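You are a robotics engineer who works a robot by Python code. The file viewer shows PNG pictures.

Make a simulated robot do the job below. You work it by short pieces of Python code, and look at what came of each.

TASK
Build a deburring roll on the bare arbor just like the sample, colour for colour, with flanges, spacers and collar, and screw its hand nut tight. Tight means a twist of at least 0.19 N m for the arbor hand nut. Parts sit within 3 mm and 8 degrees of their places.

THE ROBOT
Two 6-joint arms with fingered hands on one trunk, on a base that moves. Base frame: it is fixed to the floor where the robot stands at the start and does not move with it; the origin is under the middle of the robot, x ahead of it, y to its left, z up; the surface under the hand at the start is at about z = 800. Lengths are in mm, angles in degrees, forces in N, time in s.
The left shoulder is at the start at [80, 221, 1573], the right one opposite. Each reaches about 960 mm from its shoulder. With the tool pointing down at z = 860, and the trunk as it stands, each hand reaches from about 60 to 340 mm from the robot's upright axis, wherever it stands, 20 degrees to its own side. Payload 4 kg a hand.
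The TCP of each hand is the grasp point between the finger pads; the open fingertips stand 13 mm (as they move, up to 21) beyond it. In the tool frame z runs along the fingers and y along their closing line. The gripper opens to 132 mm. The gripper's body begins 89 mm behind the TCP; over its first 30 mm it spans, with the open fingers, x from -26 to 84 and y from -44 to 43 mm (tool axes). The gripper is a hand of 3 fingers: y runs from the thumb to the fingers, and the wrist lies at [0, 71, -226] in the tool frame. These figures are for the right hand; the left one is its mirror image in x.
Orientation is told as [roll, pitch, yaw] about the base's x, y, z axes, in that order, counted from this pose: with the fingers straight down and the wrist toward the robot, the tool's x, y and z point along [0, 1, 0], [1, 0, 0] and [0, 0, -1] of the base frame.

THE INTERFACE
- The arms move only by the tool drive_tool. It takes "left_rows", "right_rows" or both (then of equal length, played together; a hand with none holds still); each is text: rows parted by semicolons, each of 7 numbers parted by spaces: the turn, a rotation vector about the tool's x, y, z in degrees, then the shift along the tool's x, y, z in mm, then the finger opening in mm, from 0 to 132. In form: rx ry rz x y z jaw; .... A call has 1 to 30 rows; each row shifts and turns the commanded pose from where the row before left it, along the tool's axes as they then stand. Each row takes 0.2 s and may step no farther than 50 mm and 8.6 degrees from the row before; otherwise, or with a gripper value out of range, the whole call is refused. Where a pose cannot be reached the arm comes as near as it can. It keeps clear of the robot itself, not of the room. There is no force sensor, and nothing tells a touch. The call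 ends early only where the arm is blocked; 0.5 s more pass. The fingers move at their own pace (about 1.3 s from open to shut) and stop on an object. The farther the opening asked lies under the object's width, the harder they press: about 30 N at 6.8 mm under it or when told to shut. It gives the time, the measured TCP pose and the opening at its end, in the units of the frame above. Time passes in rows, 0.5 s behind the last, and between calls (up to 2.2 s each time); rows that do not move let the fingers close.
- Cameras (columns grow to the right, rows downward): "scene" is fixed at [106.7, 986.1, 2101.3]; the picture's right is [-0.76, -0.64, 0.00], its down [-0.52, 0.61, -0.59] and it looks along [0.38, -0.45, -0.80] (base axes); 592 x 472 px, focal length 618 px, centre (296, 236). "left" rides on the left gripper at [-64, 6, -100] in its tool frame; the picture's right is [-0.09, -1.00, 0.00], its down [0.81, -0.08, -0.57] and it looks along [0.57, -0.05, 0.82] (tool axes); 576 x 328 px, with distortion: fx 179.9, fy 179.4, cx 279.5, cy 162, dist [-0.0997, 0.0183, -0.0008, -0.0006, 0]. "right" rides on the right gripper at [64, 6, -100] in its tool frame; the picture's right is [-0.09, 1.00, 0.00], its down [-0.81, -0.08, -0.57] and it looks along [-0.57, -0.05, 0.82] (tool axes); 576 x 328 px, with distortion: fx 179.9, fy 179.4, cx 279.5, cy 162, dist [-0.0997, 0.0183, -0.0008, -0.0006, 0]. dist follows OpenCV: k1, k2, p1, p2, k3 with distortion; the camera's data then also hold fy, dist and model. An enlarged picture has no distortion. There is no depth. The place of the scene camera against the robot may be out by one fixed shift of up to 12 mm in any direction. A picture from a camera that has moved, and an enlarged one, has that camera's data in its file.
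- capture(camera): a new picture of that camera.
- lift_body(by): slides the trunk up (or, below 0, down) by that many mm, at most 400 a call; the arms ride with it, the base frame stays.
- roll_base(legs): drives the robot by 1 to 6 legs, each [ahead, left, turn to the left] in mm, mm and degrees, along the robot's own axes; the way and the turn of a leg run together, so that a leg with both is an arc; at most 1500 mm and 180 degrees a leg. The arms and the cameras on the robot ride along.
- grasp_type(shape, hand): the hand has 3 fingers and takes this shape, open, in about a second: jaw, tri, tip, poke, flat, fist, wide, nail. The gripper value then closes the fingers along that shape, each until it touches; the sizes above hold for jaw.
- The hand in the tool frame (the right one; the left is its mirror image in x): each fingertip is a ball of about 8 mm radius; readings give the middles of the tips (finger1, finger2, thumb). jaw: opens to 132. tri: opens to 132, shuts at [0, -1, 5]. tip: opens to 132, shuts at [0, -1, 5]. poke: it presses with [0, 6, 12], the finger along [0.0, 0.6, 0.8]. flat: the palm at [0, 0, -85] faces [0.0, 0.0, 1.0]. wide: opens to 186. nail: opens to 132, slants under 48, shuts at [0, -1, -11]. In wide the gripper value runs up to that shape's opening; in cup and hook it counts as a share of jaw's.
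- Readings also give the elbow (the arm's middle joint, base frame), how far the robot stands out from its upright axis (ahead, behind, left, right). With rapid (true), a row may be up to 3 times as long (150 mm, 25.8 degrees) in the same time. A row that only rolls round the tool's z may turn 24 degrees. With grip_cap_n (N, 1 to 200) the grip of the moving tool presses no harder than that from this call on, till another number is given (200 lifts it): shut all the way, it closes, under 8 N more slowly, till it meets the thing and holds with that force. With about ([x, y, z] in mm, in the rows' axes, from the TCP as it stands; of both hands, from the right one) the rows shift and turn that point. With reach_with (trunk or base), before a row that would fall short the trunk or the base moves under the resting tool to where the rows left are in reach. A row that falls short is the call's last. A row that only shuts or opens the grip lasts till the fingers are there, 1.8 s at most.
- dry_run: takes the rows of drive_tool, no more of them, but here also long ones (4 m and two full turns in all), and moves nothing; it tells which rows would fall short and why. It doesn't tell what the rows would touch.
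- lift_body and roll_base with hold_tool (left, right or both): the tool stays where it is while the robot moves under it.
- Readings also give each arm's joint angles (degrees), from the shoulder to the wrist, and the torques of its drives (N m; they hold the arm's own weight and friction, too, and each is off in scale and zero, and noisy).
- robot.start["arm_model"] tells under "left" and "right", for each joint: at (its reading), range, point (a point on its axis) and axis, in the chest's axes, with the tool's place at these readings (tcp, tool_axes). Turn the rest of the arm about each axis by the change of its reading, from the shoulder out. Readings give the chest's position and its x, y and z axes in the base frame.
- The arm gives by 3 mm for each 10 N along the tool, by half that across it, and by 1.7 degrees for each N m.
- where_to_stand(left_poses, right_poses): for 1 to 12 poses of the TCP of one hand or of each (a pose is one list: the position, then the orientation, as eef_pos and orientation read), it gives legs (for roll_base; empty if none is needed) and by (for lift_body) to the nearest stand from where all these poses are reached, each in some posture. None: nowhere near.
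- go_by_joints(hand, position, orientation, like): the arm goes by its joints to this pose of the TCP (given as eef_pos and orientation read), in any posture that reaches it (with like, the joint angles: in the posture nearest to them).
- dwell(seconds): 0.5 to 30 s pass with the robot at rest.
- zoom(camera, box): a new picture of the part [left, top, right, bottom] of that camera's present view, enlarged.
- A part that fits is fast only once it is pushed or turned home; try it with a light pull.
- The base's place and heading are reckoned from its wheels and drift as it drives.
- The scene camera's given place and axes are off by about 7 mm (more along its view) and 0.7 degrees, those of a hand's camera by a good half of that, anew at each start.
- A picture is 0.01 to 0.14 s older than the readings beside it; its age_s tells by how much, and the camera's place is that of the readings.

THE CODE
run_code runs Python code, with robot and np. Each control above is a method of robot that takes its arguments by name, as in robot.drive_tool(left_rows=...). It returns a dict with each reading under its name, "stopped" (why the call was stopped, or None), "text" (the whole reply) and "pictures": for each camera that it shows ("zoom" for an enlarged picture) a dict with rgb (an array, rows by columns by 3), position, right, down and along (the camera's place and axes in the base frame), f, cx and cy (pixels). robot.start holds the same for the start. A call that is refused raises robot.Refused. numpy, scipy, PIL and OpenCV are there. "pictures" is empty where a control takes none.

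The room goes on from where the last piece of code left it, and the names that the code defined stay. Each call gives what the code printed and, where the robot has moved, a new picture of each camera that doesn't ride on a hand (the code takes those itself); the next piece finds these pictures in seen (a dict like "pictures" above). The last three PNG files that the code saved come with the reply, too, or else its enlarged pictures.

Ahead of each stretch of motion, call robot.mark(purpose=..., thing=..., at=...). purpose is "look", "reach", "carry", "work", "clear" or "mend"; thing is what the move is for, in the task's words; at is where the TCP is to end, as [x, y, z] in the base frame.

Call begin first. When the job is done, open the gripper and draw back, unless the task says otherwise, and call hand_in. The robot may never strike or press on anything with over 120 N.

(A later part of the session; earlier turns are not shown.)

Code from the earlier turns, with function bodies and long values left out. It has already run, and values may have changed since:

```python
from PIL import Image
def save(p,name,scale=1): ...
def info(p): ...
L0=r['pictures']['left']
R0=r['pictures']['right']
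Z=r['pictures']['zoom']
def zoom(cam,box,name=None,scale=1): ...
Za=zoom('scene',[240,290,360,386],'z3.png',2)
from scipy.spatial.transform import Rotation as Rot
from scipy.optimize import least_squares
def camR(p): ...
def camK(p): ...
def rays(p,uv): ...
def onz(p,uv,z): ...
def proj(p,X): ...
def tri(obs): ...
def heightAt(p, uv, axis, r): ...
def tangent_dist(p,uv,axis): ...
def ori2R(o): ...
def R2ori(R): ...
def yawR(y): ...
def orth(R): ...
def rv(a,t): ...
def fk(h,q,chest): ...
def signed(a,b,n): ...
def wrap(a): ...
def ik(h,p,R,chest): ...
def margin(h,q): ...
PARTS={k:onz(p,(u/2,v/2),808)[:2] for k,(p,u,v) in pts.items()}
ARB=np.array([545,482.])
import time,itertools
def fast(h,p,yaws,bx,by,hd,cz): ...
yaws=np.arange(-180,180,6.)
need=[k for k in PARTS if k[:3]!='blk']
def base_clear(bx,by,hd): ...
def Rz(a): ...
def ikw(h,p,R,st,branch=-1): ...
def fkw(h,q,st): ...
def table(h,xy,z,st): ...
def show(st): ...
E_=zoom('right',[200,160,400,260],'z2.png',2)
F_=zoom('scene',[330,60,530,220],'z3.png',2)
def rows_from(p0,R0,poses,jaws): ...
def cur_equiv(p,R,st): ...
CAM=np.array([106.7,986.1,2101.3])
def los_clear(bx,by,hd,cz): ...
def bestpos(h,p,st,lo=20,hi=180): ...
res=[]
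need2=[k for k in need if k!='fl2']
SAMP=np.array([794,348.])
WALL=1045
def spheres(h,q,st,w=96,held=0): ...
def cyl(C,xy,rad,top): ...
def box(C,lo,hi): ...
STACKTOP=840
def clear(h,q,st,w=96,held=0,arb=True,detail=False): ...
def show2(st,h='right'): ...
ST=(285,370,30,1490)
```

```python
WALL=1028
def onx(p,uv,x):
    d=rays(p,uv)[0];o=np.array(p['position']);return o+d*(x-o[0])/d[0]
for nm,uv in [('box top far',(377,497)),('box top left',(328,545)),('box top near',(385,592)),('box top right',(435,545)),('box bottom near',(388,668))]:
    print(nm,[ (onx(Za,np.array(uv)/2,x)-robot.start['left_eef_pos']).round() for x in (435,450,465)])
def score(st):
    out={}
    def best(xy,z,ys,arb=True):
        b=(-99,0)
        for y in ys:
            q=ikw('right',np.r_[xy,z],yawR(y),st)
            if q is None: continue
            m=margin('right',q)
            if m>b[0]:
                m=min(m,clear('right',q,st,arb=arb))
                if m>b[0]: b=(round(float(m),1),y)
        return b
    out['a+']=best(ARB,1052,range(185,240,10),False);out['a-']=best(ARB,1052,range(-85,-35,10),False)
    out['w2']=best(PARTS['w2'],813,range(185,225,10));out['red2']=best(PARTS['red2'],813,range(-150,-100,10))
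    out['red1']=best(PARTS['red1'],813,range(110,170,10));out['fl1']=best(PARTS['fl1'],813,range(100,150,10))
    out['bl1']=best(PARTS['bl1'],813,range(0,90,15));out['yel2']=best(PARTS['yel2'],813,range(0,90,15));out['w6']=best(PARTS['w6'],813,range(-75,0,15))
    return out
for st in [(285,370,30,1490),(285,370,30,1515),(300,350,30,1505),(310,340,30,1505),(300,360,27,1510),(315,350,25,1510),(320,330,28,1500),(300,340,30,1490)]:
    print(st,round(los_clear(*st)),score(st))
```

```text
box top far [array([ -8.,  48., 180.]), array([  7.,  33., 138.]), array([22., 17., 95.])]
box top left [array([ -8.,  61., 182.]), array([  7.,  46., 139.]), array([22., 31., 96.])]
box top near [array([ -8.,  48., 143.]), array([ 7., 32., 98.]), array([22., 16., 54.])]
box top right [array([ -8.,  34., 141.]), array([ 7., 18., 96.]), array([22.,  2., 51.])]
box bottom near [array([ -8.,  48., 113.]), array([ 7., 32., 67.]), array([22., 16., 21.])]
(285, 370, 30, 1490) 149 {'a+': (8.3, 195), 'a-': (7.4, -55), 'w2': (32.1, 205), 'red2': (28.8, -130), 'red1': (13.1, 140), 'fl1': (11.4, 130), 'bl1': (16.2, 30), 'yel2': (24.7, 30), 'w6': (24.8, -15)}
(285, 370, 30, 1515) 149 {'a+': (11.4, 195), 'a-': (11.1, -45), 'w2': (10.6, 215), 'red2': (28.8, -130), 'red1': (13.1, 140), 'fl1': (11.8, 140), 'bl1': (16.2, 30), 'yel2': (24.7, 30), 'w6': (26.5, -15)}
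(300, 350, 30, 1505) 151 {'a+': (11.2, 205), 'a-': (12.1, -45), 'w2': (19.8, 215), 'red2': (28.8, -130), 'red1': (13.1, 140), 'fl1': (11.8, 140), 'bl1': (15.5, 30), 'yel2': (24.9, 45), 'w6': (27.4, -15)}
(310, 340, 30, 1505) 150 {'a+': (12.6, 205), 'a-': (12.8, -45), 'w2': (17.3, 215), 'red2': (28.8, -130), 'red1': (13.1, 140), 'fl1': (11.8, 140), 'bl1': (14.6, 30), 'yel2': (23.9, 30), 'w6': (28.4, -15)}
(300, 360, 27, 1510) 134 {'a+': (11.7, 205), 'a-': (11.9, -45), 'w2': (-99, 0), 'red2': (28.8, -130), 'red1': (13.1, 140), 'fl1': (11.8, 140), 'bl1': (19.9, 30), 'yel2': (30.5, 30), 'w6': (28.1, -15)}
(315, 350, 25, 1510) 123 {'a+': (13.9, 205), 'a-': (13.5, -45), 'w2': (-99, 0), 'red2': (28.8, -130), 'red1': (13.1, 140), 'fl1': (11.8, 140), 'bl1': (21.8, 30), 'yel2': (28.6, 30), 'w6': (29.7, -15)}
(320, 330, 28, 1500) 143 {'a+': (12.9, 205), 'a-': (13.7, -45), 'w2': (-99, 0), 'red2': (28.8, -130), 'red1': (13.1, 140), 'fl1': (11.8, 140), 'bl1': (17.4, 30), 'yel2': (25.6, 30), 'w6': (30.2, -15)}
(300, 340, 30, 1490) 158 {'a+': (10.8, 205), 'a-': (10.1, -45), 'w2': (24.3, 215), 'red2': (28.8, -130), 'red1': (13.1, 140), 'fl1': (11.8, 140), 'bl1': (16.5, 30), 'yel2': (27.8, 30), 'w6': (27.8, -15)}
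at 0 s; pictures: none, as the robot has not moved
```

```python
from scipy.ndimage import map_coordinates,gaussian_filter
from PIL import ImageDraw
CAL={'right':np.zeros(6),'left':np.zeros(6),'scene':np.zeros(6)}
def calp(p,cam,c=None):
    c=CAL[cam] if c is None else c
    R=camR(p);R2=R@Rot.from_rotvec(c[3:],degrees=True).as_matrix();q=dict(p)
    q['position']=np.array(p['position'])+R@c[:3];q['right'],q['down'],q['along']=R2.T;q['nom']=(np.array(p['position']),R);return q
def cap(cam): return calp(robot.capture(camera=cam)['pictures'][cam],cam)
def zoom_at(cam,view,X,r):
    X=np.asarray(X,float);a=np.linspace(0,6.28,16)
    P=np.r_[X+r*np.c_[np.cos(a),np.sin(a),0*a],X+r*np.c_[np.cos(a),np.sin(a),0*a]-[0,0,10]]
    uv=proj(view,P);H,W=view['rgb'].shape[:2];lo=uv.min(0);hi=uv.max(0);c=(lo+hi)/2
    w=max(hi[0]-lo[0],(hi[1]-lo[1])*W/H,W/6);hh=w*H/W
    b=[max(0,c[0]-w/2),max(0,c[1]-hh/2),min(W,c[0]+w/2),min(H,c[1]+hh/2)]
    return calp(robot.zoom(camera=cam,box=[int(round(v)) for v in b])['pictures']['zoom'],cam)
def circ(c,r,a,Q=None):
    P=r*np.c_[np.cos(a),np.sin(a),0*a]
    return np.asarray(c)+(P if Q is None else P@Q.T)
def hexpts(c,af,ang,n=8,Q=None,lo=.15):
    R=af/np.sqrt(3);V=circ([0,0,0],R,np.radians(ang+60*np.arange(7)));t=np.linspace(lo,1-lo,n)[:,None]
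    P=np.concatenate([V[i]+(V[i+1]-V[i])*t for i in range(6)]);T=np.concatenate([np.tile(V[i+1]-V[i],(n,1)) for i in range(6)])
    if Q is not None: P=P@Q.T;T=T@Q.T
    return np.asarray(c)+P,T
def circpts(c,r,a,Q=None):
    return circ(c,r,a,Q),circ([0,0,0],r,a+np.pi/2,Q)
def gradimg(p,s=1.0):
    if 'g' not in p:
        im=np.asarray(p['rgb'],float);im=np.sqrt(im/255)*255
        p['g']=np.stack([gaussian_filter(im[...,k],s) for k in range(3)],-1)
    return p['g']
def profile(p,uv,nrm,rng):
    g=gradimg(p);s=np.arange(-rng-1,rng+1.01,.5);P=uv[:,None]+nrm[:,None]*s[None,:,None]-.5
    v=np.stack([map_coordinates(g[...,k],[P[...,1],P[...,0]],order=1,mode='nearest') for k in range(3)],-1)
    return s[2:-2],np.linalg.norm(v[:,4:]-v[:,:-4],axis=-1)/2
def imnorm(p,X,T):
    uv=proj(p,X);t=proj(p,X+1e-3*T)-uv;t/=np.linalg.norm(t,axis=1)[:,None];return uv,np.c_[t[:,1],-t[:,0]]
def fit(p,model,x0,rngs=(12,6,3,3),thr=2.0):
    x=np.array(x0,float);H,W=p['rgb'].shape[:2]
    for rng in rngs:
        uv,n=imnorm(p,*model(x));s,G=profile(p,uv,n,rng)
        i=np.clip(G.argmax(1),1,len(s)-2);k=np.arange(len(i));a,b,c=G[k,i-1],G[k,i],G[k,i+1]
        off=s[i]+.5*np.clip(.5*(a-c)/np.minimum(a-2*b+c,-1e-6),-1,1)
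        ok=(b>thr)&(b>=a)&(b>=c)&(uv[:,0]>3)&(uv[:,0]<W-3)&(uv[:,1]>3)&(uv[:,1]<H-3)
        E=uv+n*off[:,None]
        f=lambda x:((proj(p,model(x)[0])-E)*n).sum(1)[ok]
        r=least_squares(f,x,loss='cauchy',f_scale=max(rng/6,.6));x=r.x
    res=f(x);return x,dict(E=E[ok],med=float(np.median(np.abs(res))),inl=float((np.abs(res)<1).sum()/len(ok)),uv=proj(p,model(x)[0]))
def coarse(p,model,cands):
    g=gradimg(p);best=None
    if 'gx' not in p:
        g2=np.stack([gaussian_filter(g[...,k],1.5) for k in range(3)],-1);p['gy'],p['gx']=np.gradient(g2,axis=(0,1))
    H,W=g.shape[:2];sc=[]
    for x in cands:
        uv,n=imnorm(p,*model(x));u=np.clip(uv[:,0].astype(int),0,W-1);v=np.clip(uv[:,1].astype(int),0,H-1)
        sc.append(np.minimum(np.linalg.norm(p['gx'][v,u]*n[:,:1]+p['gy'][v,u]*n[:,1:],axis=1),6).mean())
    return np.array(cands[int(np.argmax(sc))],float)
def overlay(p,sets,name=None,scale=2):
    im=Image.fromarray(np.asarray(p['rgb']).astype(np.uint8));im=im.resize((im.width*scale,im.height*scale),Image.BICUBIC);d=ImageDraw.Draw(im)
    for uv,col in sets:
        for u,v in np.asarray(uv).reshape(-1,2)*scale: d.ellipse([u-1.2,v-1.2,u+1.2,v+1.2],fill=col)
    if name: im.save(name)
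    return im
def montage(ims,name,cols=2):
    w=max(i.width for i in ims);h=max(i.height for i in ims);rows=(len(ims)+cols-1)//cols
    M=Image.new('RGB',(w*cols,h*rows))
    for k,i in enumerate(ims): M.paste(i,((k%cols)*w,(k//cols)*h))
    M.save(name)
KIND={'fl':(34,'c',11),'w':(34,'c',11.5),'col':(26,'c',6.5),'disc':(38,'h',19)}
def kind(k): return KIND['fl' if k[:2]=='fl' else 'w' if k[0]=='w' else 'col' if k=='collar' else 'disc']
def partmodel(k,view):
    R,typ,hs=kind(k)
    def m(x):  # x: cx,cy,ztop,holesize,angle ; silhouette (far top, near bottom) + hole top edge
        c=np.array(x[:3]);v=np.array(view['position'])-c;a0=np.arctan2(v[1],v[0]);th=8 if k=='collar' else 10
        half=np.arccos(min(R/np.hypot(v[0],v[1]),1)) if np.hypot(v[0],v[1])>R else 0
        a=a0+np.linspace(half+.15,2*np.pi-half-.15,48);P,T=circpts(c,R,a)
        P2,T2=(circpts(c,x[3],np.linspace(0,2*np.pi,36,endpoint=False)) if typ=='c' else hexpts(c,x[3],x[4],6))
        return np.r_[P,P2],np.r_[T,T2]
    return m
def measure(cam,view,k,guess,span=6,fixz=False):
    R,typ,hs=kind(k);p=zoom_at(cam,view,guess,R+span+3);m=partmodel(k,p)
    g=np.arange(-span,span+.01,.75)
    x=coarse(p,lambda x:tuple(a[:48] for a in m(x)),[[guess[0]+a,guess[1]+b,guess[2],hs,0] for a in g for b in g])
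    x3,_=fit(p,lambda y:tuple(a[:48] for a in m(np.r_[y,hs,0])),x[:3],(6,3))
    x=np.r_[x3,hs,0]
    if typ=='h': x=coarse(p,lambda x:tuple(a[48:] for a in m(x)),[[x[0]+a,x[1]+b,x[2],hs,t] for t in range(0,60,3) for a in (-.7,0,.7) for b in (-.7,0,.7)])
    if fixz:
        y,inf=fit(p,lambda y:m(np.r_[y[:2],guess[2],y[2:]]),np.r_[onz(p,proj(p,x[:3]),guess[2])[:2],x[3:]],(5,3,2));x=np.r_[y[:2],guess[2],y[2:]]
    else: x,inf=fit(p,m,x,(5,3,2))
    inf['p']=p;inf['im']=overlay(p,[(inf['uv'],'magenta')],scale=1)
    return x,inf
OBS=[]
def record(cam,k,x,inf,stage):
    pn,Rn=inf['p']['nom'];p=inf['p'];OBS.append(dict(cam=cam,k=k,stage=stage,pn=pn,Rn=Rn,c=camR(p).T@(x[:3]-p['position']),ang=x[4] if len(x)>4 else 0))
V=cap('right');ims=[]
for k in ['fl2','yel2','bl1','gr2','gr1','fl1']:
    g=onz(V,{'fl2':(200,122),'yel2':(212,47.5),'bl1':(267.5,138),'gr2':(344,102),'gr1':(457,80),'fl1':(496,116)}[k],808)
    x,inf=measure('right',V,k,g);print(k,x,round(inf['med'],2),round(inf['inl'],2));ims.append(inf['im']);record('right',k,x,inf,0)
montage(ims,'m.png')
```

```text
fl2 [441.14 -46.61 804.84  11.91   0.  ] 0.1 1.0
yel2 [495.21  59.05 809.12  19.75  34.54] 0.11 0.98
bl1 [551.34 -86.72 808.41  19.85  36.5 ] 0.28 0.95
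gr2 [677.93 -33.51 809.73  19.84  39.13] 0.2 1.0
gr1 [858.12  -8.4  807.2   20.05  35.22] 0.38 0.88
fl1 [960.44 -72.47 809.38  11.36   0.  ] 0.29 0.94
at 0 s; pictures: m.png
```

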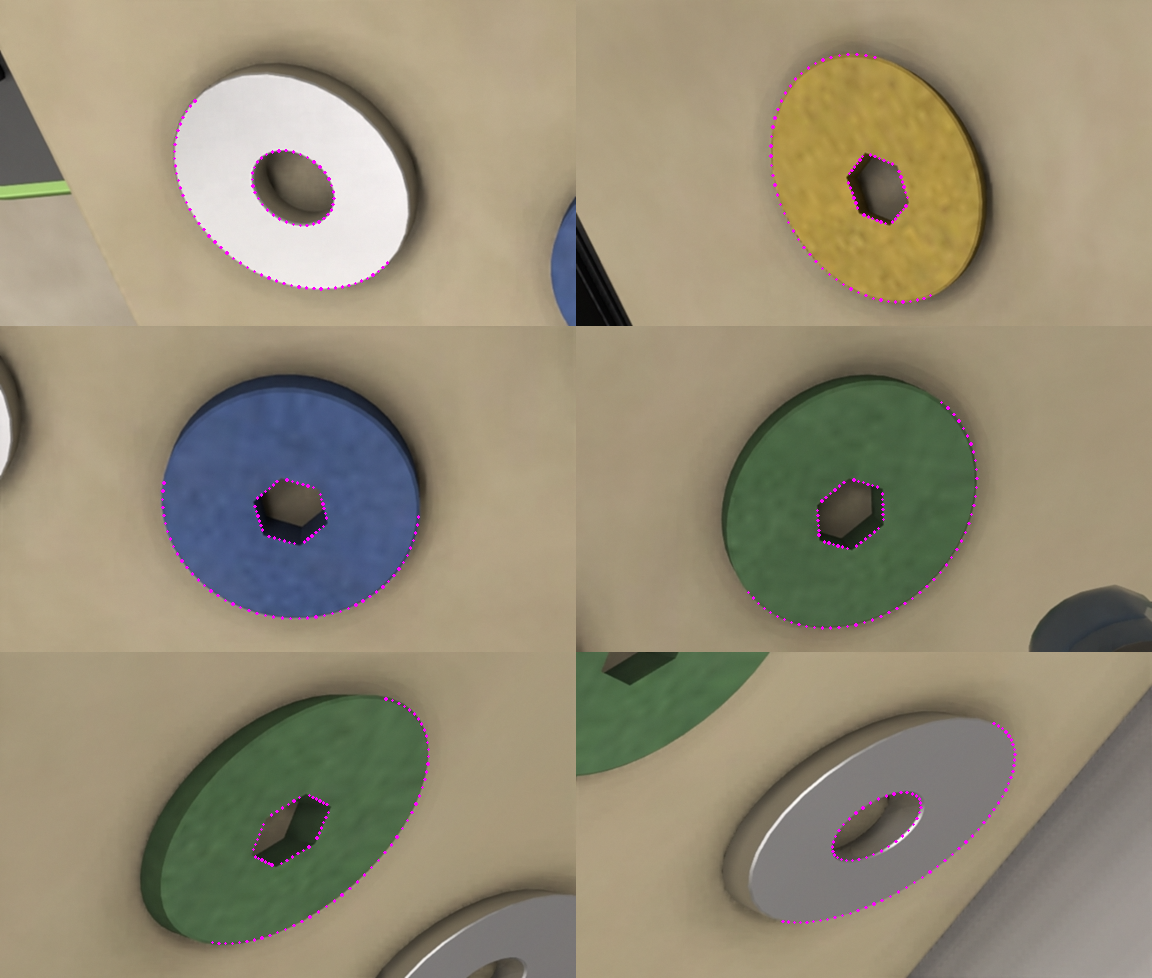

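```python
STATE=dict(robot.start);CMD={}
def upd(r):
    global STATE
    if 'right_eef_pos' in r: STATE=r
    return r
def pose(h='right'): return np.array(STATE[h+'_eef_pos'],float),ori2R(STATE[h+'_orientation'])
def stand():
    x,y,hd=STATE['robot x, y, heading'];return (x,y,hd,STATE['chest position'][2])
def shoulder(h='right'):
    x,y,hd,cz=stand();return np.array([x,y])+Rz(hd)[:2,:2]@[79,-221 if h=='right' else 221]
def brief(h='right'):
    print('t',STATE['t'],'pos',STATE[h+'_eef_pos'],'ori',STATE[h+'_orientation'],'w',STATE[h+'_gripper_width'],'q',STATE[h+'_joint angles'],'chest',STATE['chest position'],'stopped',STATE['stopped'])
def G2pose(g):  # x,y,z,yaw,tiltx,tilty (tilts about the tool axes)
    return np.array(g[:3]),yawR(g[3])@Rot.from_rotvec([g[4],g[5],0],degrees=True).as_matrix()
def pose2G(p,R,near=0):
    y=np.degrees(np.arctan2(R[1,1]-R[0,0],R[0,1]+R[1,0]))
    for _ in range(4):
        r=Rot.from_matrix(yawR(y).T@R).as_rotvec(degrees=True);y-=r[2]
    r=Rot.from_matrix(yawR(y).T@R).as_rotvec(degrees=True)
    return np.r_[p,near+wrap(y-near),r[:2]]
def W(p,yaw,w,tx=0,ty=0): return np.r_[np.asarray(p,float),yaw,tx,ty,w]
def dense(wps,cylin=True,blend=.5):
    wps=np.array(wps,float).copy();S=shoulder();hd=stand()[2]
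    if cylin:
        d=wps[:,:2]-S;wps[:,0]=np.hypot(d[:,0],d[:,1]);wps[:,1]=hd+wrap(np.degrees(np.arctan2(d[:,1],d[:,0]))-hd)
    n=len(wps);bl=[blend]*n if np.isscalar(blend) else [0]+list(blend)+[0]
    bl=[b if np.ndim(b) else (b,b) for b in bl]
    out=[wps[0][None]];t=np.linspace(0,1,41)[1:,None];last=wps[0]
    for i in range(1,n-1):
        a=wps[i]+(wps[i-1]-wps[i])*bl[i][0];b=wps[i]+(wps[i+1]-wps[i])*bl[i][1]
        out+=[last+(a-last)*t,(1-t)**2*a+2*t*(1-t)*wps[i]+t*t*b];last=b
    out.append(last+(wps[-1]-last)*t);D=np.concatenate(out)
    if cylin:
        r,a=D[:,0].copy(),np.radians(D[:,1]);D[:,0]=S[0]+r*np.cos(a);D[:,1]=S[1]+r*np.sin(a)
    return D
def timed(D,v=46,om=8.0,acc=.34,dec=.25,vj=22):
    d=np.diff(D,axis=0);ds=np.maximum.reduce([np.linalg.norm(d[:,:3],axis=1)/v,np.linalg.norm(d[:,3:6],axis=1)/om,np.abs(d[:,6])/vj])+1e-9
    s=np.r_[0,np.cumsum(ds)];u=np.linspace(0,s[-1],600);um=(u[1:]+u[:-1])/2
    vel=np.minimum(1,np.minimum(np.sqrt(2*acc*um),np.sqrt(2*dec*(s[-1]-um))));T=np.r_[0,np.cumsum(np.diff(u)/vel)]
    n=max(1,int(np.ceil(T[-1])));si=np.interp(np.linspace(0,T[-1],n+1)[1:],T,u)
    return np.stack([np.interp(si,s,D[:,k]) for k in range(7)],1)
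def check(P,held=0,arb=True,st=None,verbose=False):
    st=st or stand();m=[];c=[];qs=[]
    for g in P:
        q=ikw('right',*G2pose(g),st)
        if q is None: m.append(-99);c.append(99);qs.append(np.zeros(7));continue
        m.append(margin('right',q));d=clear('right',q,st,g[6],held,arb=arb and np.linalg.norm(g[:2]-ARB)>6,detail=True);c.append(min(d.values()));qs.append(q)
        if verbose: print(g.round(0),q.round(0),'m %.0f'%m[-1],min(d,key=d.get),'%.0f'%c[-1])
    print('rows',len(P),'min margin %.1f @%d'%(min(m),np.argmin(m)),'min clear %.1f @%d'%(min(c),np.argmin(c)),'max dq',np.abs(np.diff(qs,axis=0)).max(0).round() if len(P)>1 else '')
    return min(m),min(c)
GC=None
def here():
    return GC.copy()
def sync(near=None,w=None):
    global GC
    GC=np.r_[pose2G(*pose(),near=(GC[3] if near is None else near)),GC[6] if w is None else w]
def mkrows(P,g0=None):
    return rows_from(*G2pose(GC if g0 is None else g0),[G2pose(g) for g in P],np.clip(np.asarray(P)[:,6],0,132))
def play(P,**kw):
    global GC
    for i in range(0,len(P),30):
        Q=P[i:i+30];r=upd(robot.drive_tool(right_rows=mkrows(Q),**kw));GC=np.array(Q[-1],float)
        if r['stopped']: print(r['text']);raise RuntimeError('stopped')
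    e=pose2G(*pose(),near=GC[3])-GC[:6];print('t %.1f at'%STATE['t'],GC.round(1),'err',e.round(2),'w',STATE['right_gripper_width'],'chest z',STATE['chest position'][2])
    return r
def dry(P):
    r=robot.dry_run(right_rows=mkrows(P[:30]));print(r['text'].split('\n')[0])
FL2=np.array([441.1,-46.6])
robot.mark(purpose='reach',thing='flange',at=[441,-47,813])
upd(robot.lift_body(by=-76));brief();brief('left')
sync(0,132)
P=timed(dense([here(),W([470,-45,895],-60,100),W([*FL2,860],-80,90)],cylin=False))
ARB_=ARB;check(P,verbose=True);dry(P)
```

```text
t 1.5 pos [580.4, -7.3, 910.8] ori [-0.1, 0.2, 0.0] w 131.7 q [-20.5, 42.0, 0.0, 36.4, 14.4, -115.8, 22.4] chest [5.4, 2.1, 1497.6] stopped None
t 1.5 pos [442.1, 595.5, 908.2] ori [-0.1, 0.1, 0.0] w 131.9 q [40.9, 31.9, 0.0, 54.2, -27.8, -115.6, -46.4] chest [5.4, 2.1, 1497.6] stopped None
[578.  -8. 910.  -1.   0.  -0. 131.] [ -21.   43.    0.   35.   15. -115.   24.] m 0 sign 180
[570. -11. 909.  -5.   0.  -0. 129.] [ -20.   40.    0.   40.   18. -116.   28.] m -1 sign 190
[559. -15. 908. -12.   0.  -0. 126.] [ -20.   35.    0.   48.   22. -117.   35.] m -2 sign 207
[545. -19. 906. -19.   0.  -0. 122.] [ -19.   31.    0.   55.   26. -117.   43.] m -2 sign 228
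[531. -24. 904. -27.   0.  -0. 118.] [ -18.   26.    0.   62.   30. -116.   51.] m -1 sign 248
[517. -29. 902. -34.   0.  -0. 114.] [ -17.   22.    0.   68.   33. -114.   59.] m 1 sign 256
[503. -33. 899. -42.   0.  -0. 110.] [ -17.   18.    0.   73.   36. -111.   66.] m 4 sign 265
[490. -38. 896. -50.   0.  -0. 106.] [ -16.   14.    0.   78.   38. -107.   72.] m 8 sign 275
[476. -42. 891. -57.   0.  -0. 102.] [ -16.   11.    0.   82.   39. -103.   79.] m 12 sign 285
[464. -45. 885. -65.   0.  -0.  98.] [-15.   7.   0.  86.  40. -99.  84.] m 16 sign 295
[454. -46. 875. -71.   0.   0.  94.] [-16.   5.   0.  87.  40. -94.  89.] m 21 sign 302
[447. -46. 867. -76.   0.   0.  92.] [-16.   3.   0.  88.  40. -90.  92.] m 25 sign 306
[443. -47. 862. -79.   0.   0.  91.] [-16.   2.   0.  89.  40. -87.  94.] m 28 sign 310
[441. -47. 860. -80.   0.   0.  90.] [-16.   1.   0.  89.  40. -86.  94.] m 29 sign 311
rows 14 min margin -2.0 @2 min clear 180.1 @0 max dq [1. 5. 0. 8. 4. 5. 8.]
right hand would fall short: row 2, 3, 4, 5, 6, 7 (row 2: joint 5 at its end (1 is at the shoulder); short by 9.0 mm and 4.0 degrees; another posture of the arm reaches the last pose; with reach_with the robot looks for a place from which the rows are in reach)
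at 2 s; pictures: scene
```

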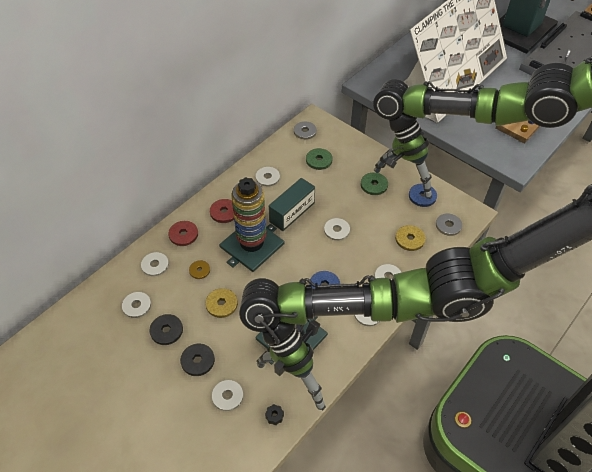

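```python
LM={o['k']:None for o in OBS}
for o in OBS: LM[o['k']]=o['pn']+o['Rn']@o['c']
def visible(view,X,m=25):
    c=(X-view['position'])@camR(view)
    if c[2]<20 or abs(c[0]/c[2])>1.6 or abs(c[1]/c[2])>1.0: return False
    u,v=proj(view,X);H,W_=view['rgb'].shape[:2];return m<u<W_-m and m*.6<v<H-m
def survey(keys,stage,name='m.png',span=6):
    V=cap('right');ims=[]
    for k in keys:
        g=np.r_[LM[k][:2],ZTOP]
        if not visible(V,g): continue
        try: x,inf=measure('right',V,k,g,span)
        except Exception as e: print(k,'fail',e);continue
        good=inf['inl']>.75
        print(k,x,round(inf['med'],2),round(inf['inl'],2),'' if good else 'BAD');ims.append(inf['im'])
        if good: record('right',k,x,inf,stage)
    if ims: montage(ims,name)
    return V
ZTOP=809
V=survey(['yel2','bl1','gr2','fl2','gr1','fl1'],0,'m0.png')
P=timed(dense([here(),W([560,-14,905],-22,122,-6),W([470,-42,890],-62,100),W([*FL2,860],-80,90)],cylin=False))
check(P);r=robot.dry_run(right_rows=mkrows(P));print(r['text'].split('\n')[0])
```

```text
yel2 [494.42  60.34 809.69  19.83  34.56] 0.27 0.98 
bl1 [550.51 -87.03 807.06  20.07  36.38] 0.24 0.79 
gr2 [677.78 -32.36 810.17  19.93  39.26] 0.31 0.79 
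fl2 [440.49 -45.54 805.87  11.96   0.  ] 0.15 0.74 BAD
gr1 [858.63  -7.06 808.76  20.14  35.35] 0.21 0.87 
rows 14 min margin -0.1 @1 min clear 178.9 @0 max dq [1. 4. 0. 8. 3. 5. 8.]
every row is in reach
at 2 s; pictures: scene, m0.png
```

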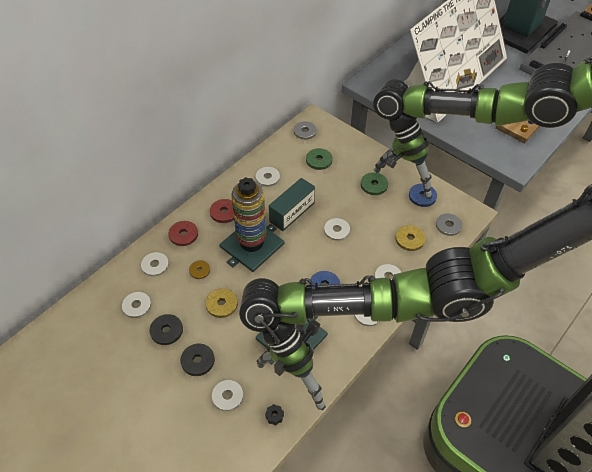

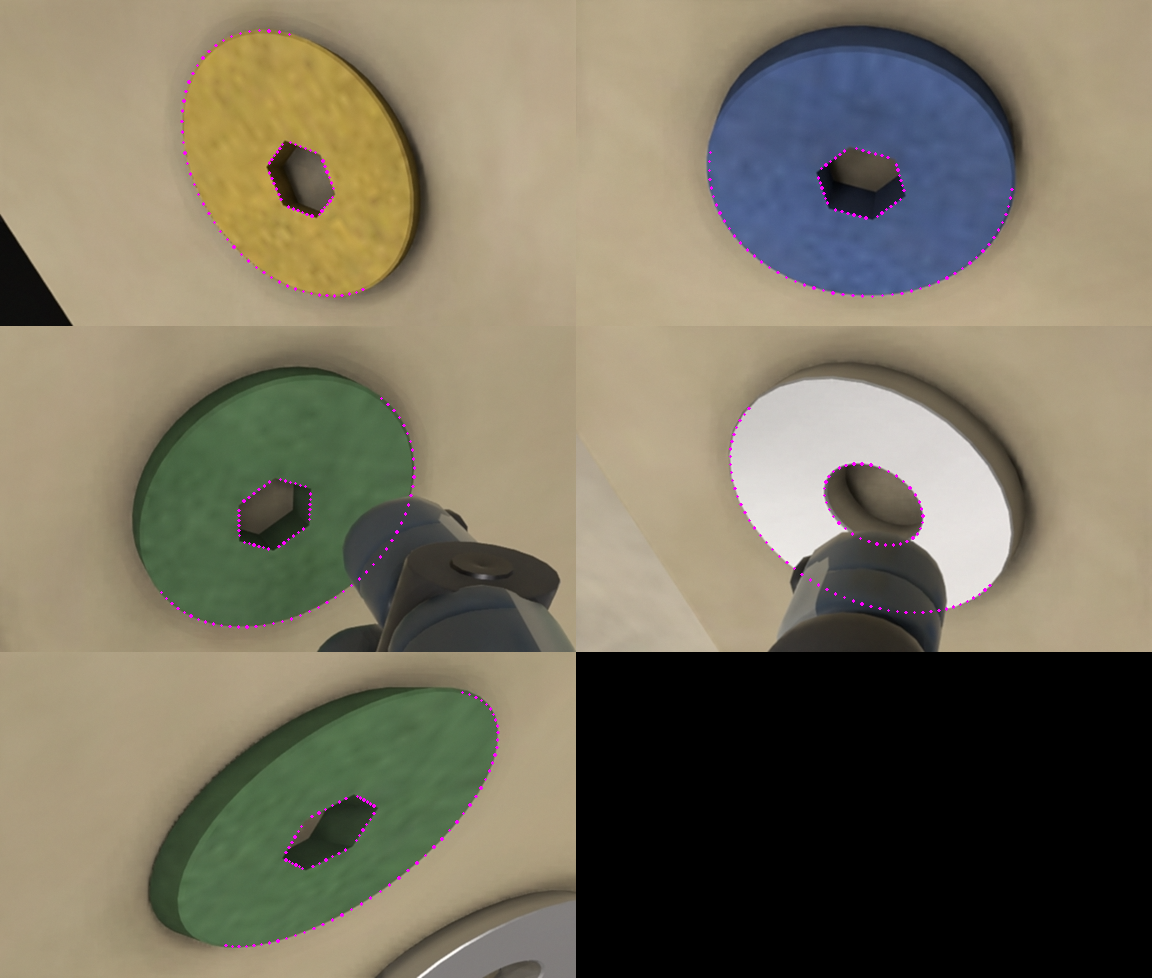

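```python
robot.mark(purpose='reach',thing='flange',at=[441,-47,860])
play(P);brief();print(STATE['right_fingertips'])
V=survey(['fl2','yel2','bl1'],0);save(V,'v.png',2)
```

```text
t 5.4 at [441.1 -46.6 860.  -80.    0.    0.   90. ] err [ 0.1 -0.6  1.4  0.  -0.   0.1] w 91.0 chest z 1497.1
t 5.4 pos [441.2, -47.2, 861.4] ori [0.1, 0.0, -80.0] w 91.0 q [-15.5, 0.5, 0.0, 89.9, 39.9, -86.6, 94.3] chest [3.5, 1.8, 1497.1] stopped None
[[12.1, 52.8, 5.7], [-12.4, 53.5, 5.5], [0.0, -54.1, 4.7]]
fl2 [440.27 -42.99 807.86  11.88   0.  ] 0.2 0.99 
yel2 [493.27  62.99 809.28  19.93  34.41] 0.28 0.87
at 5 s; pictures: scene, m.png, v.png
```

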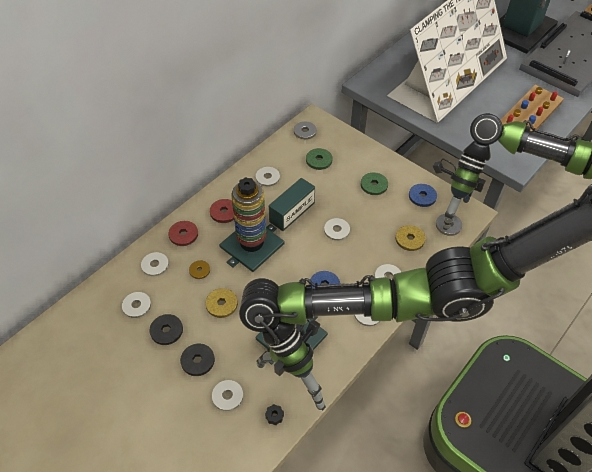

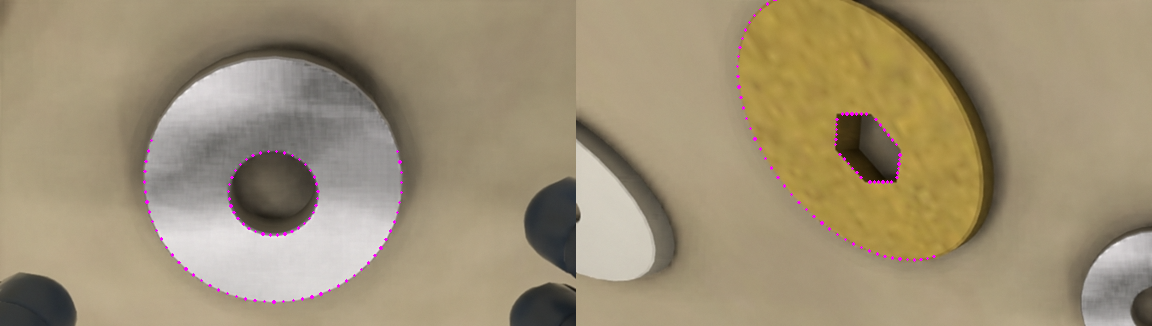

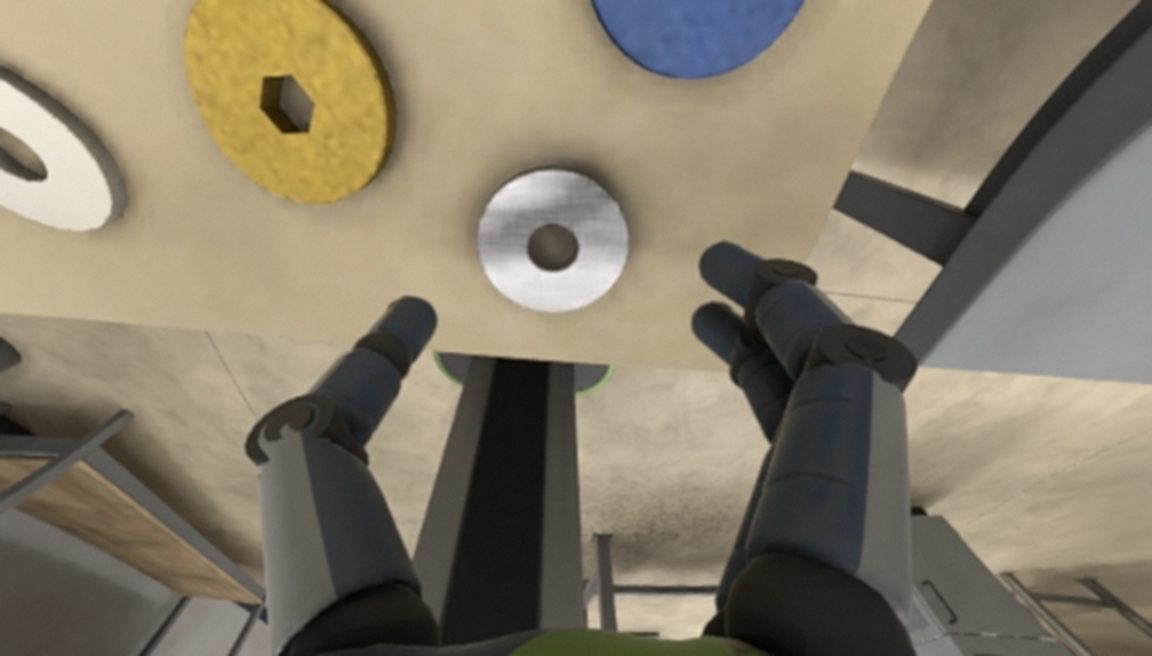

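```python
def grp(k): return 0 if k[:2]=='fl' else 1 if k[0]=='w' else 2 if k=='collar' else 3
def BA(extra=True,verbose=True):
    O=[o for o in OBS if o['cam']=='right'];keys=sorted({(o['k'],o['stage']) for o in O});ix={k:i for i,k in enumerate(keys)}
    X0=np.zeros((len(keys),3))
    for o in O: X0[ix[o['k'],o['stage']]]=o['pn']+o['Rn']@o['c']
    views=sorted({tuple(np.round(o['pn'],1)) for o in O});iv={k:i for i,k in enumerate(views)};nv=len(views)
    def f(x):
        c=x[:6];sc=x[6:10];zt=x[10];X=x[11:11+X0.size].reshape(-1,3);N=x[11+X0.size:].reshape(-1,6);r=[c[:3]/3,c[3:]/.35,sc/.012,N[:,:3].ravel()/.35,N[:,3:].ravel()/.08]
        dR=Rot.from_rotvec(c[3:],degrees=True).as_matrix();NR=Rot.from_rotvec(N[:,3:],degrees=True).as_matrix()
        for o in O:
            j=iv[tuple(np.round(o['pn'],1))]
            pc=(NR[j]@o['Rn']@dR).T@(X[ix[o['k'],o['stage']]]-o['pn']-N[j,:3]-o['Rn']@c[:3]);m=o['c']*(1+sc[grp(o['k'])]);d=np.linalg.norm(m);u=m/d;e=pc-m
            r+=[(e-u*(e@u))/(.1+d*.0008),[e@u/(d*.006)]]
        r.append([(X[i,2]-zt+(2 if k=='collar' else 0))/.6 for (k,s),i in ix.items()])
        for t in TIPOBS:
            pc=(CAMT_R@dR).T@(t['X']-CAMT_P-CAMT_R@c[:3]);r.append((pc-t['u']*(pc@t['u']))/.6)
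        return np.concatenate([np.ravel(a) for a in r])
    s=least_squares(f,np.r_[np.zeros(10),809,X0.ravel(),np.zeros(nv*6)],loss='soft_l1');x=s.x
    sd=np.sqrt(np.diag(np.linalg.inv(s.jac.T@s.jac)))
    if verbose: print('cal',x[:6],'sd',sd[:6],'scale%',x[6:10]*100,'ztop %.2f+-%.2f'%(x[10],sd[10]),'cost %.1f n %d'%(s.cost,len(O)))
    return x[:6],x[10],{k:x[11+3*i:14+3*i] for k,i in ix.items()},x[6:10]
p_,R_=pose();pn,Rn=V['nom'];CAMT_P=R_.T@(pn-p_);CAMT_R=R_.T@Rn;print(CAMT_P,CAMT_R.T)
TIPOBS=[]
c,zt,X,sc=BA();print(X)
def tipfit():
    V=cap('right');p_,R_=pose();ims=[]
    for i,t in enumerate(STATE['right_fingertips']):
        Xw=p_+R_@np.array(t);p=zoom_at('right',V,Xw+[0,0,4],13)
        dirw=R_@np.array([0,-.5*np.sign(t[1]),1.])
        def m(x):
            c=Xw+camR(p)[:,:2]@x[:2];u=c-p['position'];u/=np.linalg.norm(u);a=dirw-u*(dirw@u);a/=np.linalg.norm(a);b=np.cross(u,a)
            return circpts(c,x[2],np.linspace(-1.35,1.35,30),np.c_[a,b,u])
        x=coarse(p,m,[[a,b,8] for a in np.arange(-4,4,.4) for b in np.arange(-4,4,.4)]);x,inf=fit(p,m,x,(6,3,2))
        c=Xw+camR(p)[:,:2]@x[:2];u=camR(p).T@(c-p['position']);u/=np.linalg.norm(u);print(i,x,inf['med'],inf['inl'])
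        if inf['inl']>.8: TIPOBS.append(dict(X=np.array(t,float),u=u))
        ims.append(overlay(p,[(inf['uv'],'magenta')],scale=1))
    montage(ims,'t.png')
tipfit()
c,zt,X,sc=BA();print(X)
```

```text
[ 64.46   4.53 -98.59] [[-0.09  1.    0.  ]
 [-0.81 -0.07 -0.57]
 [-0.57 -0.05  0.82]]
cal [ 0.34 -1.22 -0.86  0.07 -0.2  -0.08] sd [1.09 2.14 2.74 0.28 0.27 0.32] scale% [-1.48 -0.    0.   -1.13] ztop 811.03+-3.60 cost 7.6 n 12
{('bl1', 0): array([550.89, -82.91, 810.86]), ('fl1', 0): array([955.31, -68.66, 811.13]), ('fl2', 0): array([443.04, -42.49, 810.39]), ('gr1', 0): array([853.54,  -4.97, 810.83]), ('gr2', 0): array([676.67, -30.39, 811.3 ]), ('yel2', 0): array([495.19,  61.74, 811.74])}
0 [-0.05  2.1   7.74] 0.36291298305359093 0.8
1 [-0.38  0.61  7.96] 0.27782970609390445 0.8333333333333334
2 [0.32 1.54 9.09] 0.35124467717322805 0.8
cal [ 0.31 -0.47 -1.63  0.08 -0.24 -0.03] sd [0.96 0.9  1.22 0.27 0.24 0.25] scale% [-1.51  0.   -0.   -1.16] ztop 812.15+-2.12 cost 7.7 n 12
{('bl1', 0): array([550.69, -82.96, 811.97]), ('fl1', 0): array([954.99, -69.14, 812.24]), ('fl2', 0): array([442.92, -42.42, 811.51]), ('gr1', 0): array([853.33,  -5.36, 811.94]), ('gr2', 0): array([676.49, -30.58, 812.41]), ('yel2', 0): array([495.16,  61.71, 812.86])}
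at 5 s; pictures: t.png
```

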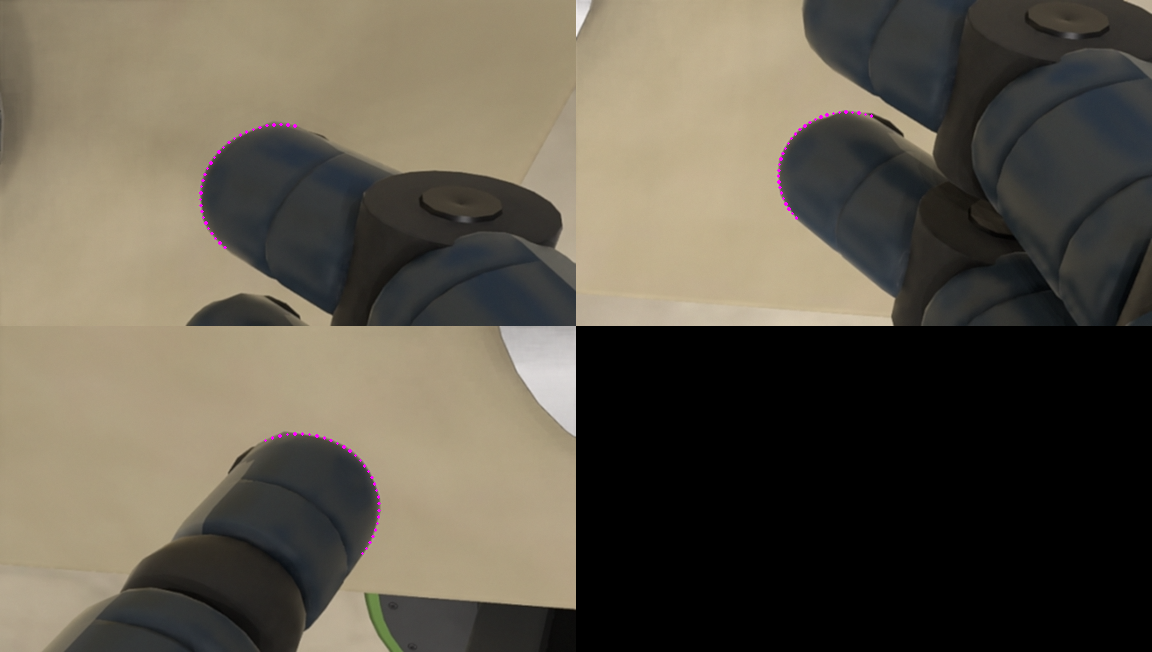

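```python
TIPOBS=[];c,zt,X,sc=BA();CAL['right']=c
tq0=np.array(STATE['right_joint torques'])
tgt=X[('fl2',0)][:2]
robot.mark(purpose='reach',thing='flange',at=[*tgt.round(),813])
P=timed(dense([here(),W([*tgt,838],-80,88),W([*tgt,812.5],-80,86)],cylin=False),v=20,acc=.5,dec=.2)
play(P);print(tq0,STATE['right_joint torques'],STATE['right_fingertips'])
V=cap('right');save(V,'v.png',2)
x,inf=measure('right',V,'fl2',np.r_[tgt,809]);print(x,inf['inl']);inf['im'].save('m.png')
zoom('scene',[420,190,480,240],'z.png')
```

```text
cal [ 0.34 -1.22 -0.86  0.07 -0.2  -0.08] sd [1.09 2.14 2.74 0.28 0.27 0.32] scale% [-1.48 -0.    0.   -1.13] ztop 811.03+-3.60 cost 7.6 n 12
t 6.9 at [443.  -42.5 812.5 -80.    0.    0.   86. ] err [-2.34  0.69  1.3   0.   -0.2   0.1 ] w 85.4 chest z 1497.2
[ 0.    8.51 -0.86  6.61  0.24  0.    0.21] [-0.63, 8.72, -0.77, 4.69, -0.02, 0.14, 0.15] [[12.5, 51.4, 4.4], [-11.9, 51.0, 4.6], [-0.9, -52.3, 4.2]]
[440.19 -43.28 809.26  11.74   0.  ] 0.9166666666666666
at 7 s; pictures: scene, v.png, m.png, z.png
```

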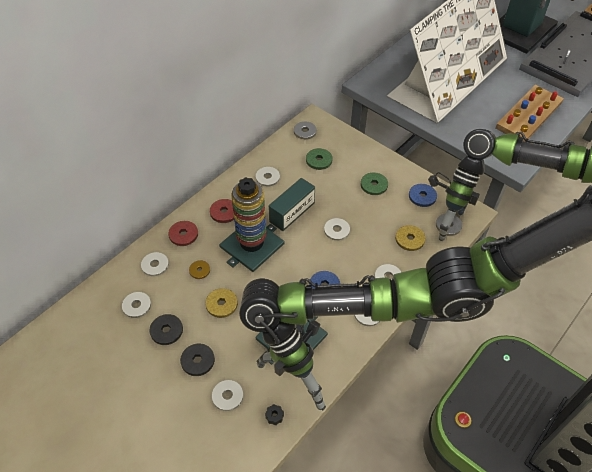

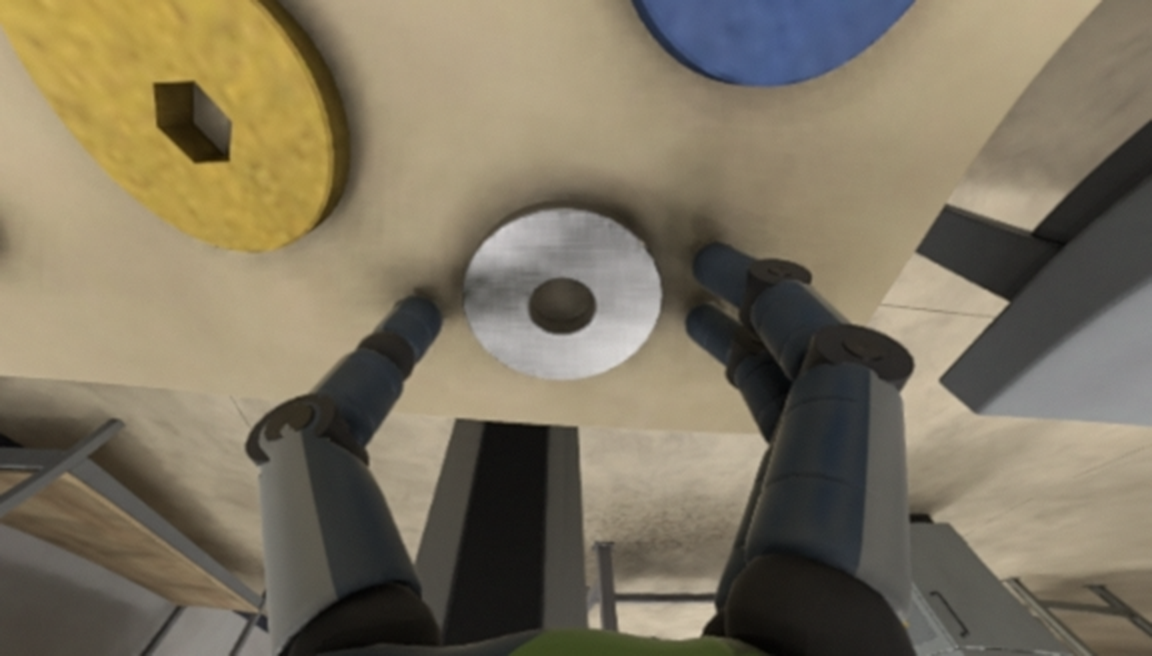

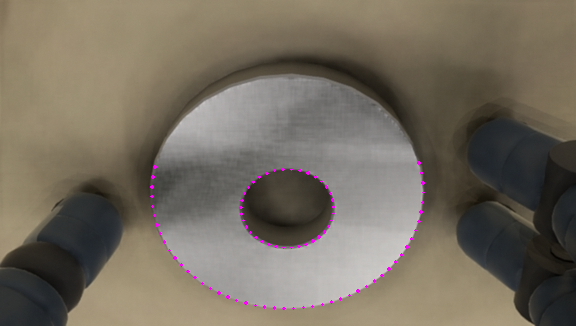

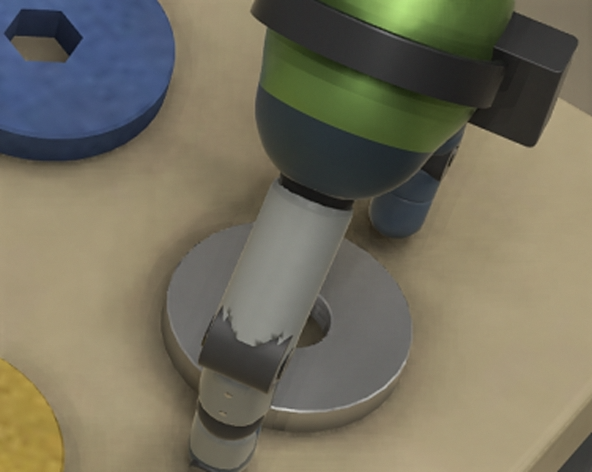

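```python
record('right','fl2',x,inf,0)
def grip(w,cap_n=None):
    g=here();g[6]=w
    r=play(np.array([g]),**({'grip_cap_n':cap_n} if cap_n else {}));print('tips',STATE['right_fingertips']);return r
robot.mark(purpose='reach',thing='flange',at=[*tgt.round(),813])
grip(0,15);print(STATE['right_joint torques'])
V=cap('right');save(V,'v.png',2)
x,inf=measure('right',V,'fl2',np.r_[tgt,809]);p_,R_=pose();print(x,inf['inl'],R_.T@(x[:3]-p_));inf['im'].save('m.png')
```

```text
t 8.0 at [443.  -42.5 812.5 -80.    0.    0.    0. ] err [-1.84  0.69  1.2   0.   -0.1   0.2 ] w 66.4 chest z 1497.1
tips [[12.0, 41.8, 5.5], [-12.1, 41.8, 5.3], [0.1, -43.2, 4.0]]
[-0.1, 7.93, -0.84, 4.7, 0.07, -0.01, 0.11]
[440.62 -45.29 809.42  11.79   0.  ] 0.9166666666666666 [-1.19  3.33  4.28]
at 8 s; pictures: scene, v.png, m.png
```

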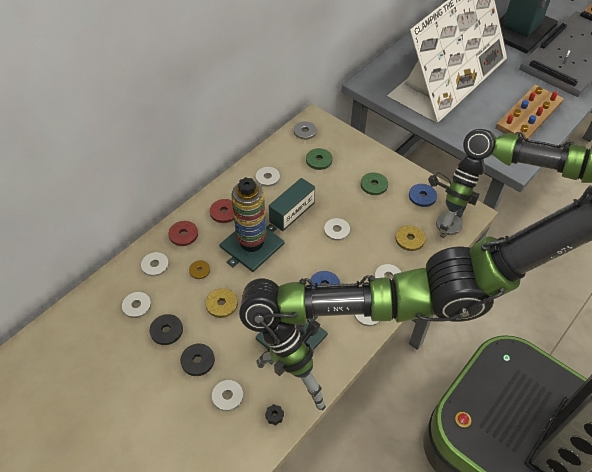

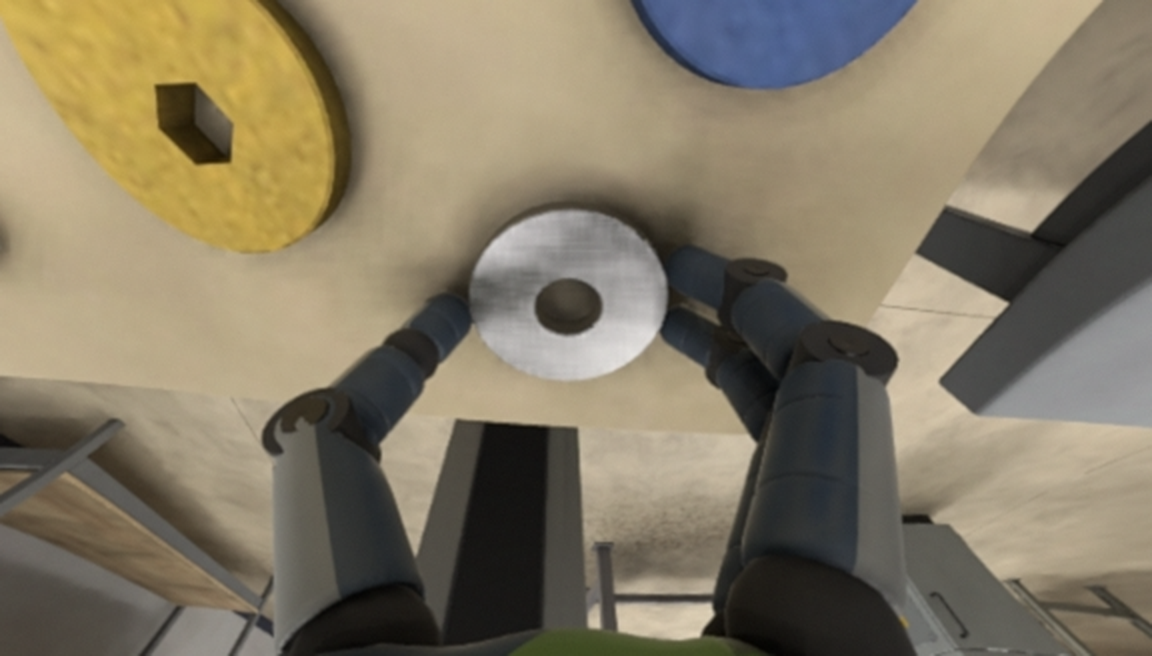

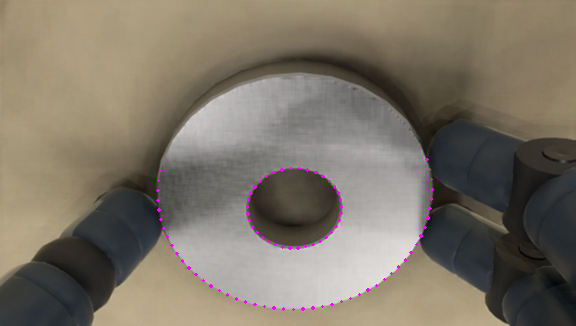

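```python
r=robot.capture(camera='right');print([k for k in r.keys()]);print(r['text'][:300])
def arc(st,leg,n=20):
    x,y,hd=st[:3];out=[]
    for i in range(n):
        d=Rz(hd+leg[2]/n/2)[:2,:2]@np.array(leg[:2])/n;x+=d[0];y+=d[1];hd+=leg[2]/n;out.append((x,y,hd))
    return out
def legto(st,goal):
    th=goal[2]-st[2];d=Rz(-st[2]-th/2)[:2,:2]@(np.array(goal[:2])-st[:2]);k=np.radians(th/2)/np.sin(np.radians(th/2)) if abs(th)>1e-6 else 1
    return [float(d[0]*k),float(d[1]*k),float(th)]
s0=stand();GOAL=(300,352,30)
for l1 in ([60,220,10],[90,220,12],[110,230,15]):
    a=arc(s0,l1);l2=legto(a[-1],GOAL);b=arc(a[-1],l2);T=a+b
    def rob(s,X): return Rz(-s[2])[:2,:2]@(np.array(X)-s[:2])
    print(l1,np.round(l2),'leg clear',min(base_clear(*s) for s in T).round(),'Lhand-arbor',min(np.linalg.norm(rob(s,ARB)-[441,560]) for s in T).round(),'Rhand-arbor',min(np.linalg.norm(rob(s,ARB)-[400,-40]) for s in T).round())
P=timed(dense([here(),W([*GC[:2],900],-80,0),W([402,-40,1056],-88,0)],cylin=False))
check(P,held=1);dry(P)
```

```text
['stopped', 'text', 'taken', 'pictures']
taken
[60, 220, 10] [287.  32.  20.] leg clear 87.0 Lhand-arbor 138.0 Rhand-arbor 83.0
[90, 220, 12] [261.  33.  18.] leg clear 70.0 Lhand-arbor 138.0 Rhand-arbor 84.0
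[110, 230, 15] [245.  18.  15.] leg clear 62.0 Lhand-arbor 139.0 Rhand-arbor 76.0
rows 9 min margin 9.2 @8 min clear 297.2 @0 max dq [1. 1. 0. 9. 0. 5. 7.]
every row is in reach
at 8 s; pictures: scene
```

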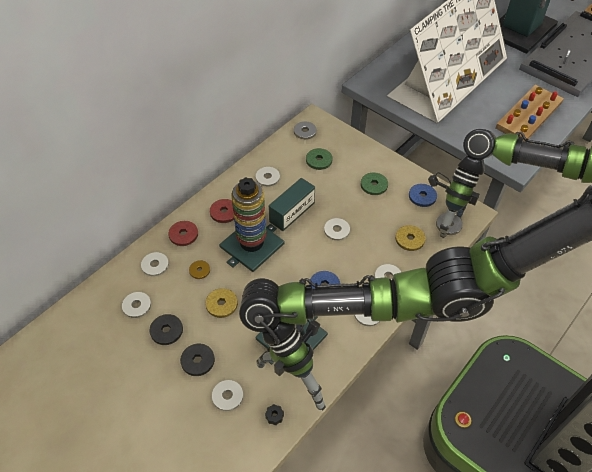

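```python
robot.mark(purpose='carry',thing='flange',at=[402,-40,1056])
play(P)
V=cap('right');save(V,'v.png',2)
p_,R_=pose()
x,inf=measure('right',V,'fl2',p_+R_@[-1,3,4]);print(x,inf['inl'],R_.T@(x[:3]-p_),R_.T@(V['nom'][0]-p_));inf['im'].save('m.png')
```

```text
t 10.3 at [ 402.  -40. 1056.  -88.    0.    0.    0.] err [-3.4 -1.5 -1.1  0.1  0.   0.3] w 59.8 chest z 1497.1
[ 394.76  -45.27 1049.19   11.51    0.  ] 0.5714285714285714 [-4.    3.63  5.69] [  62.53    6.38 -100.27]
at 10 s; pictures: scene, v.png, m.png
```

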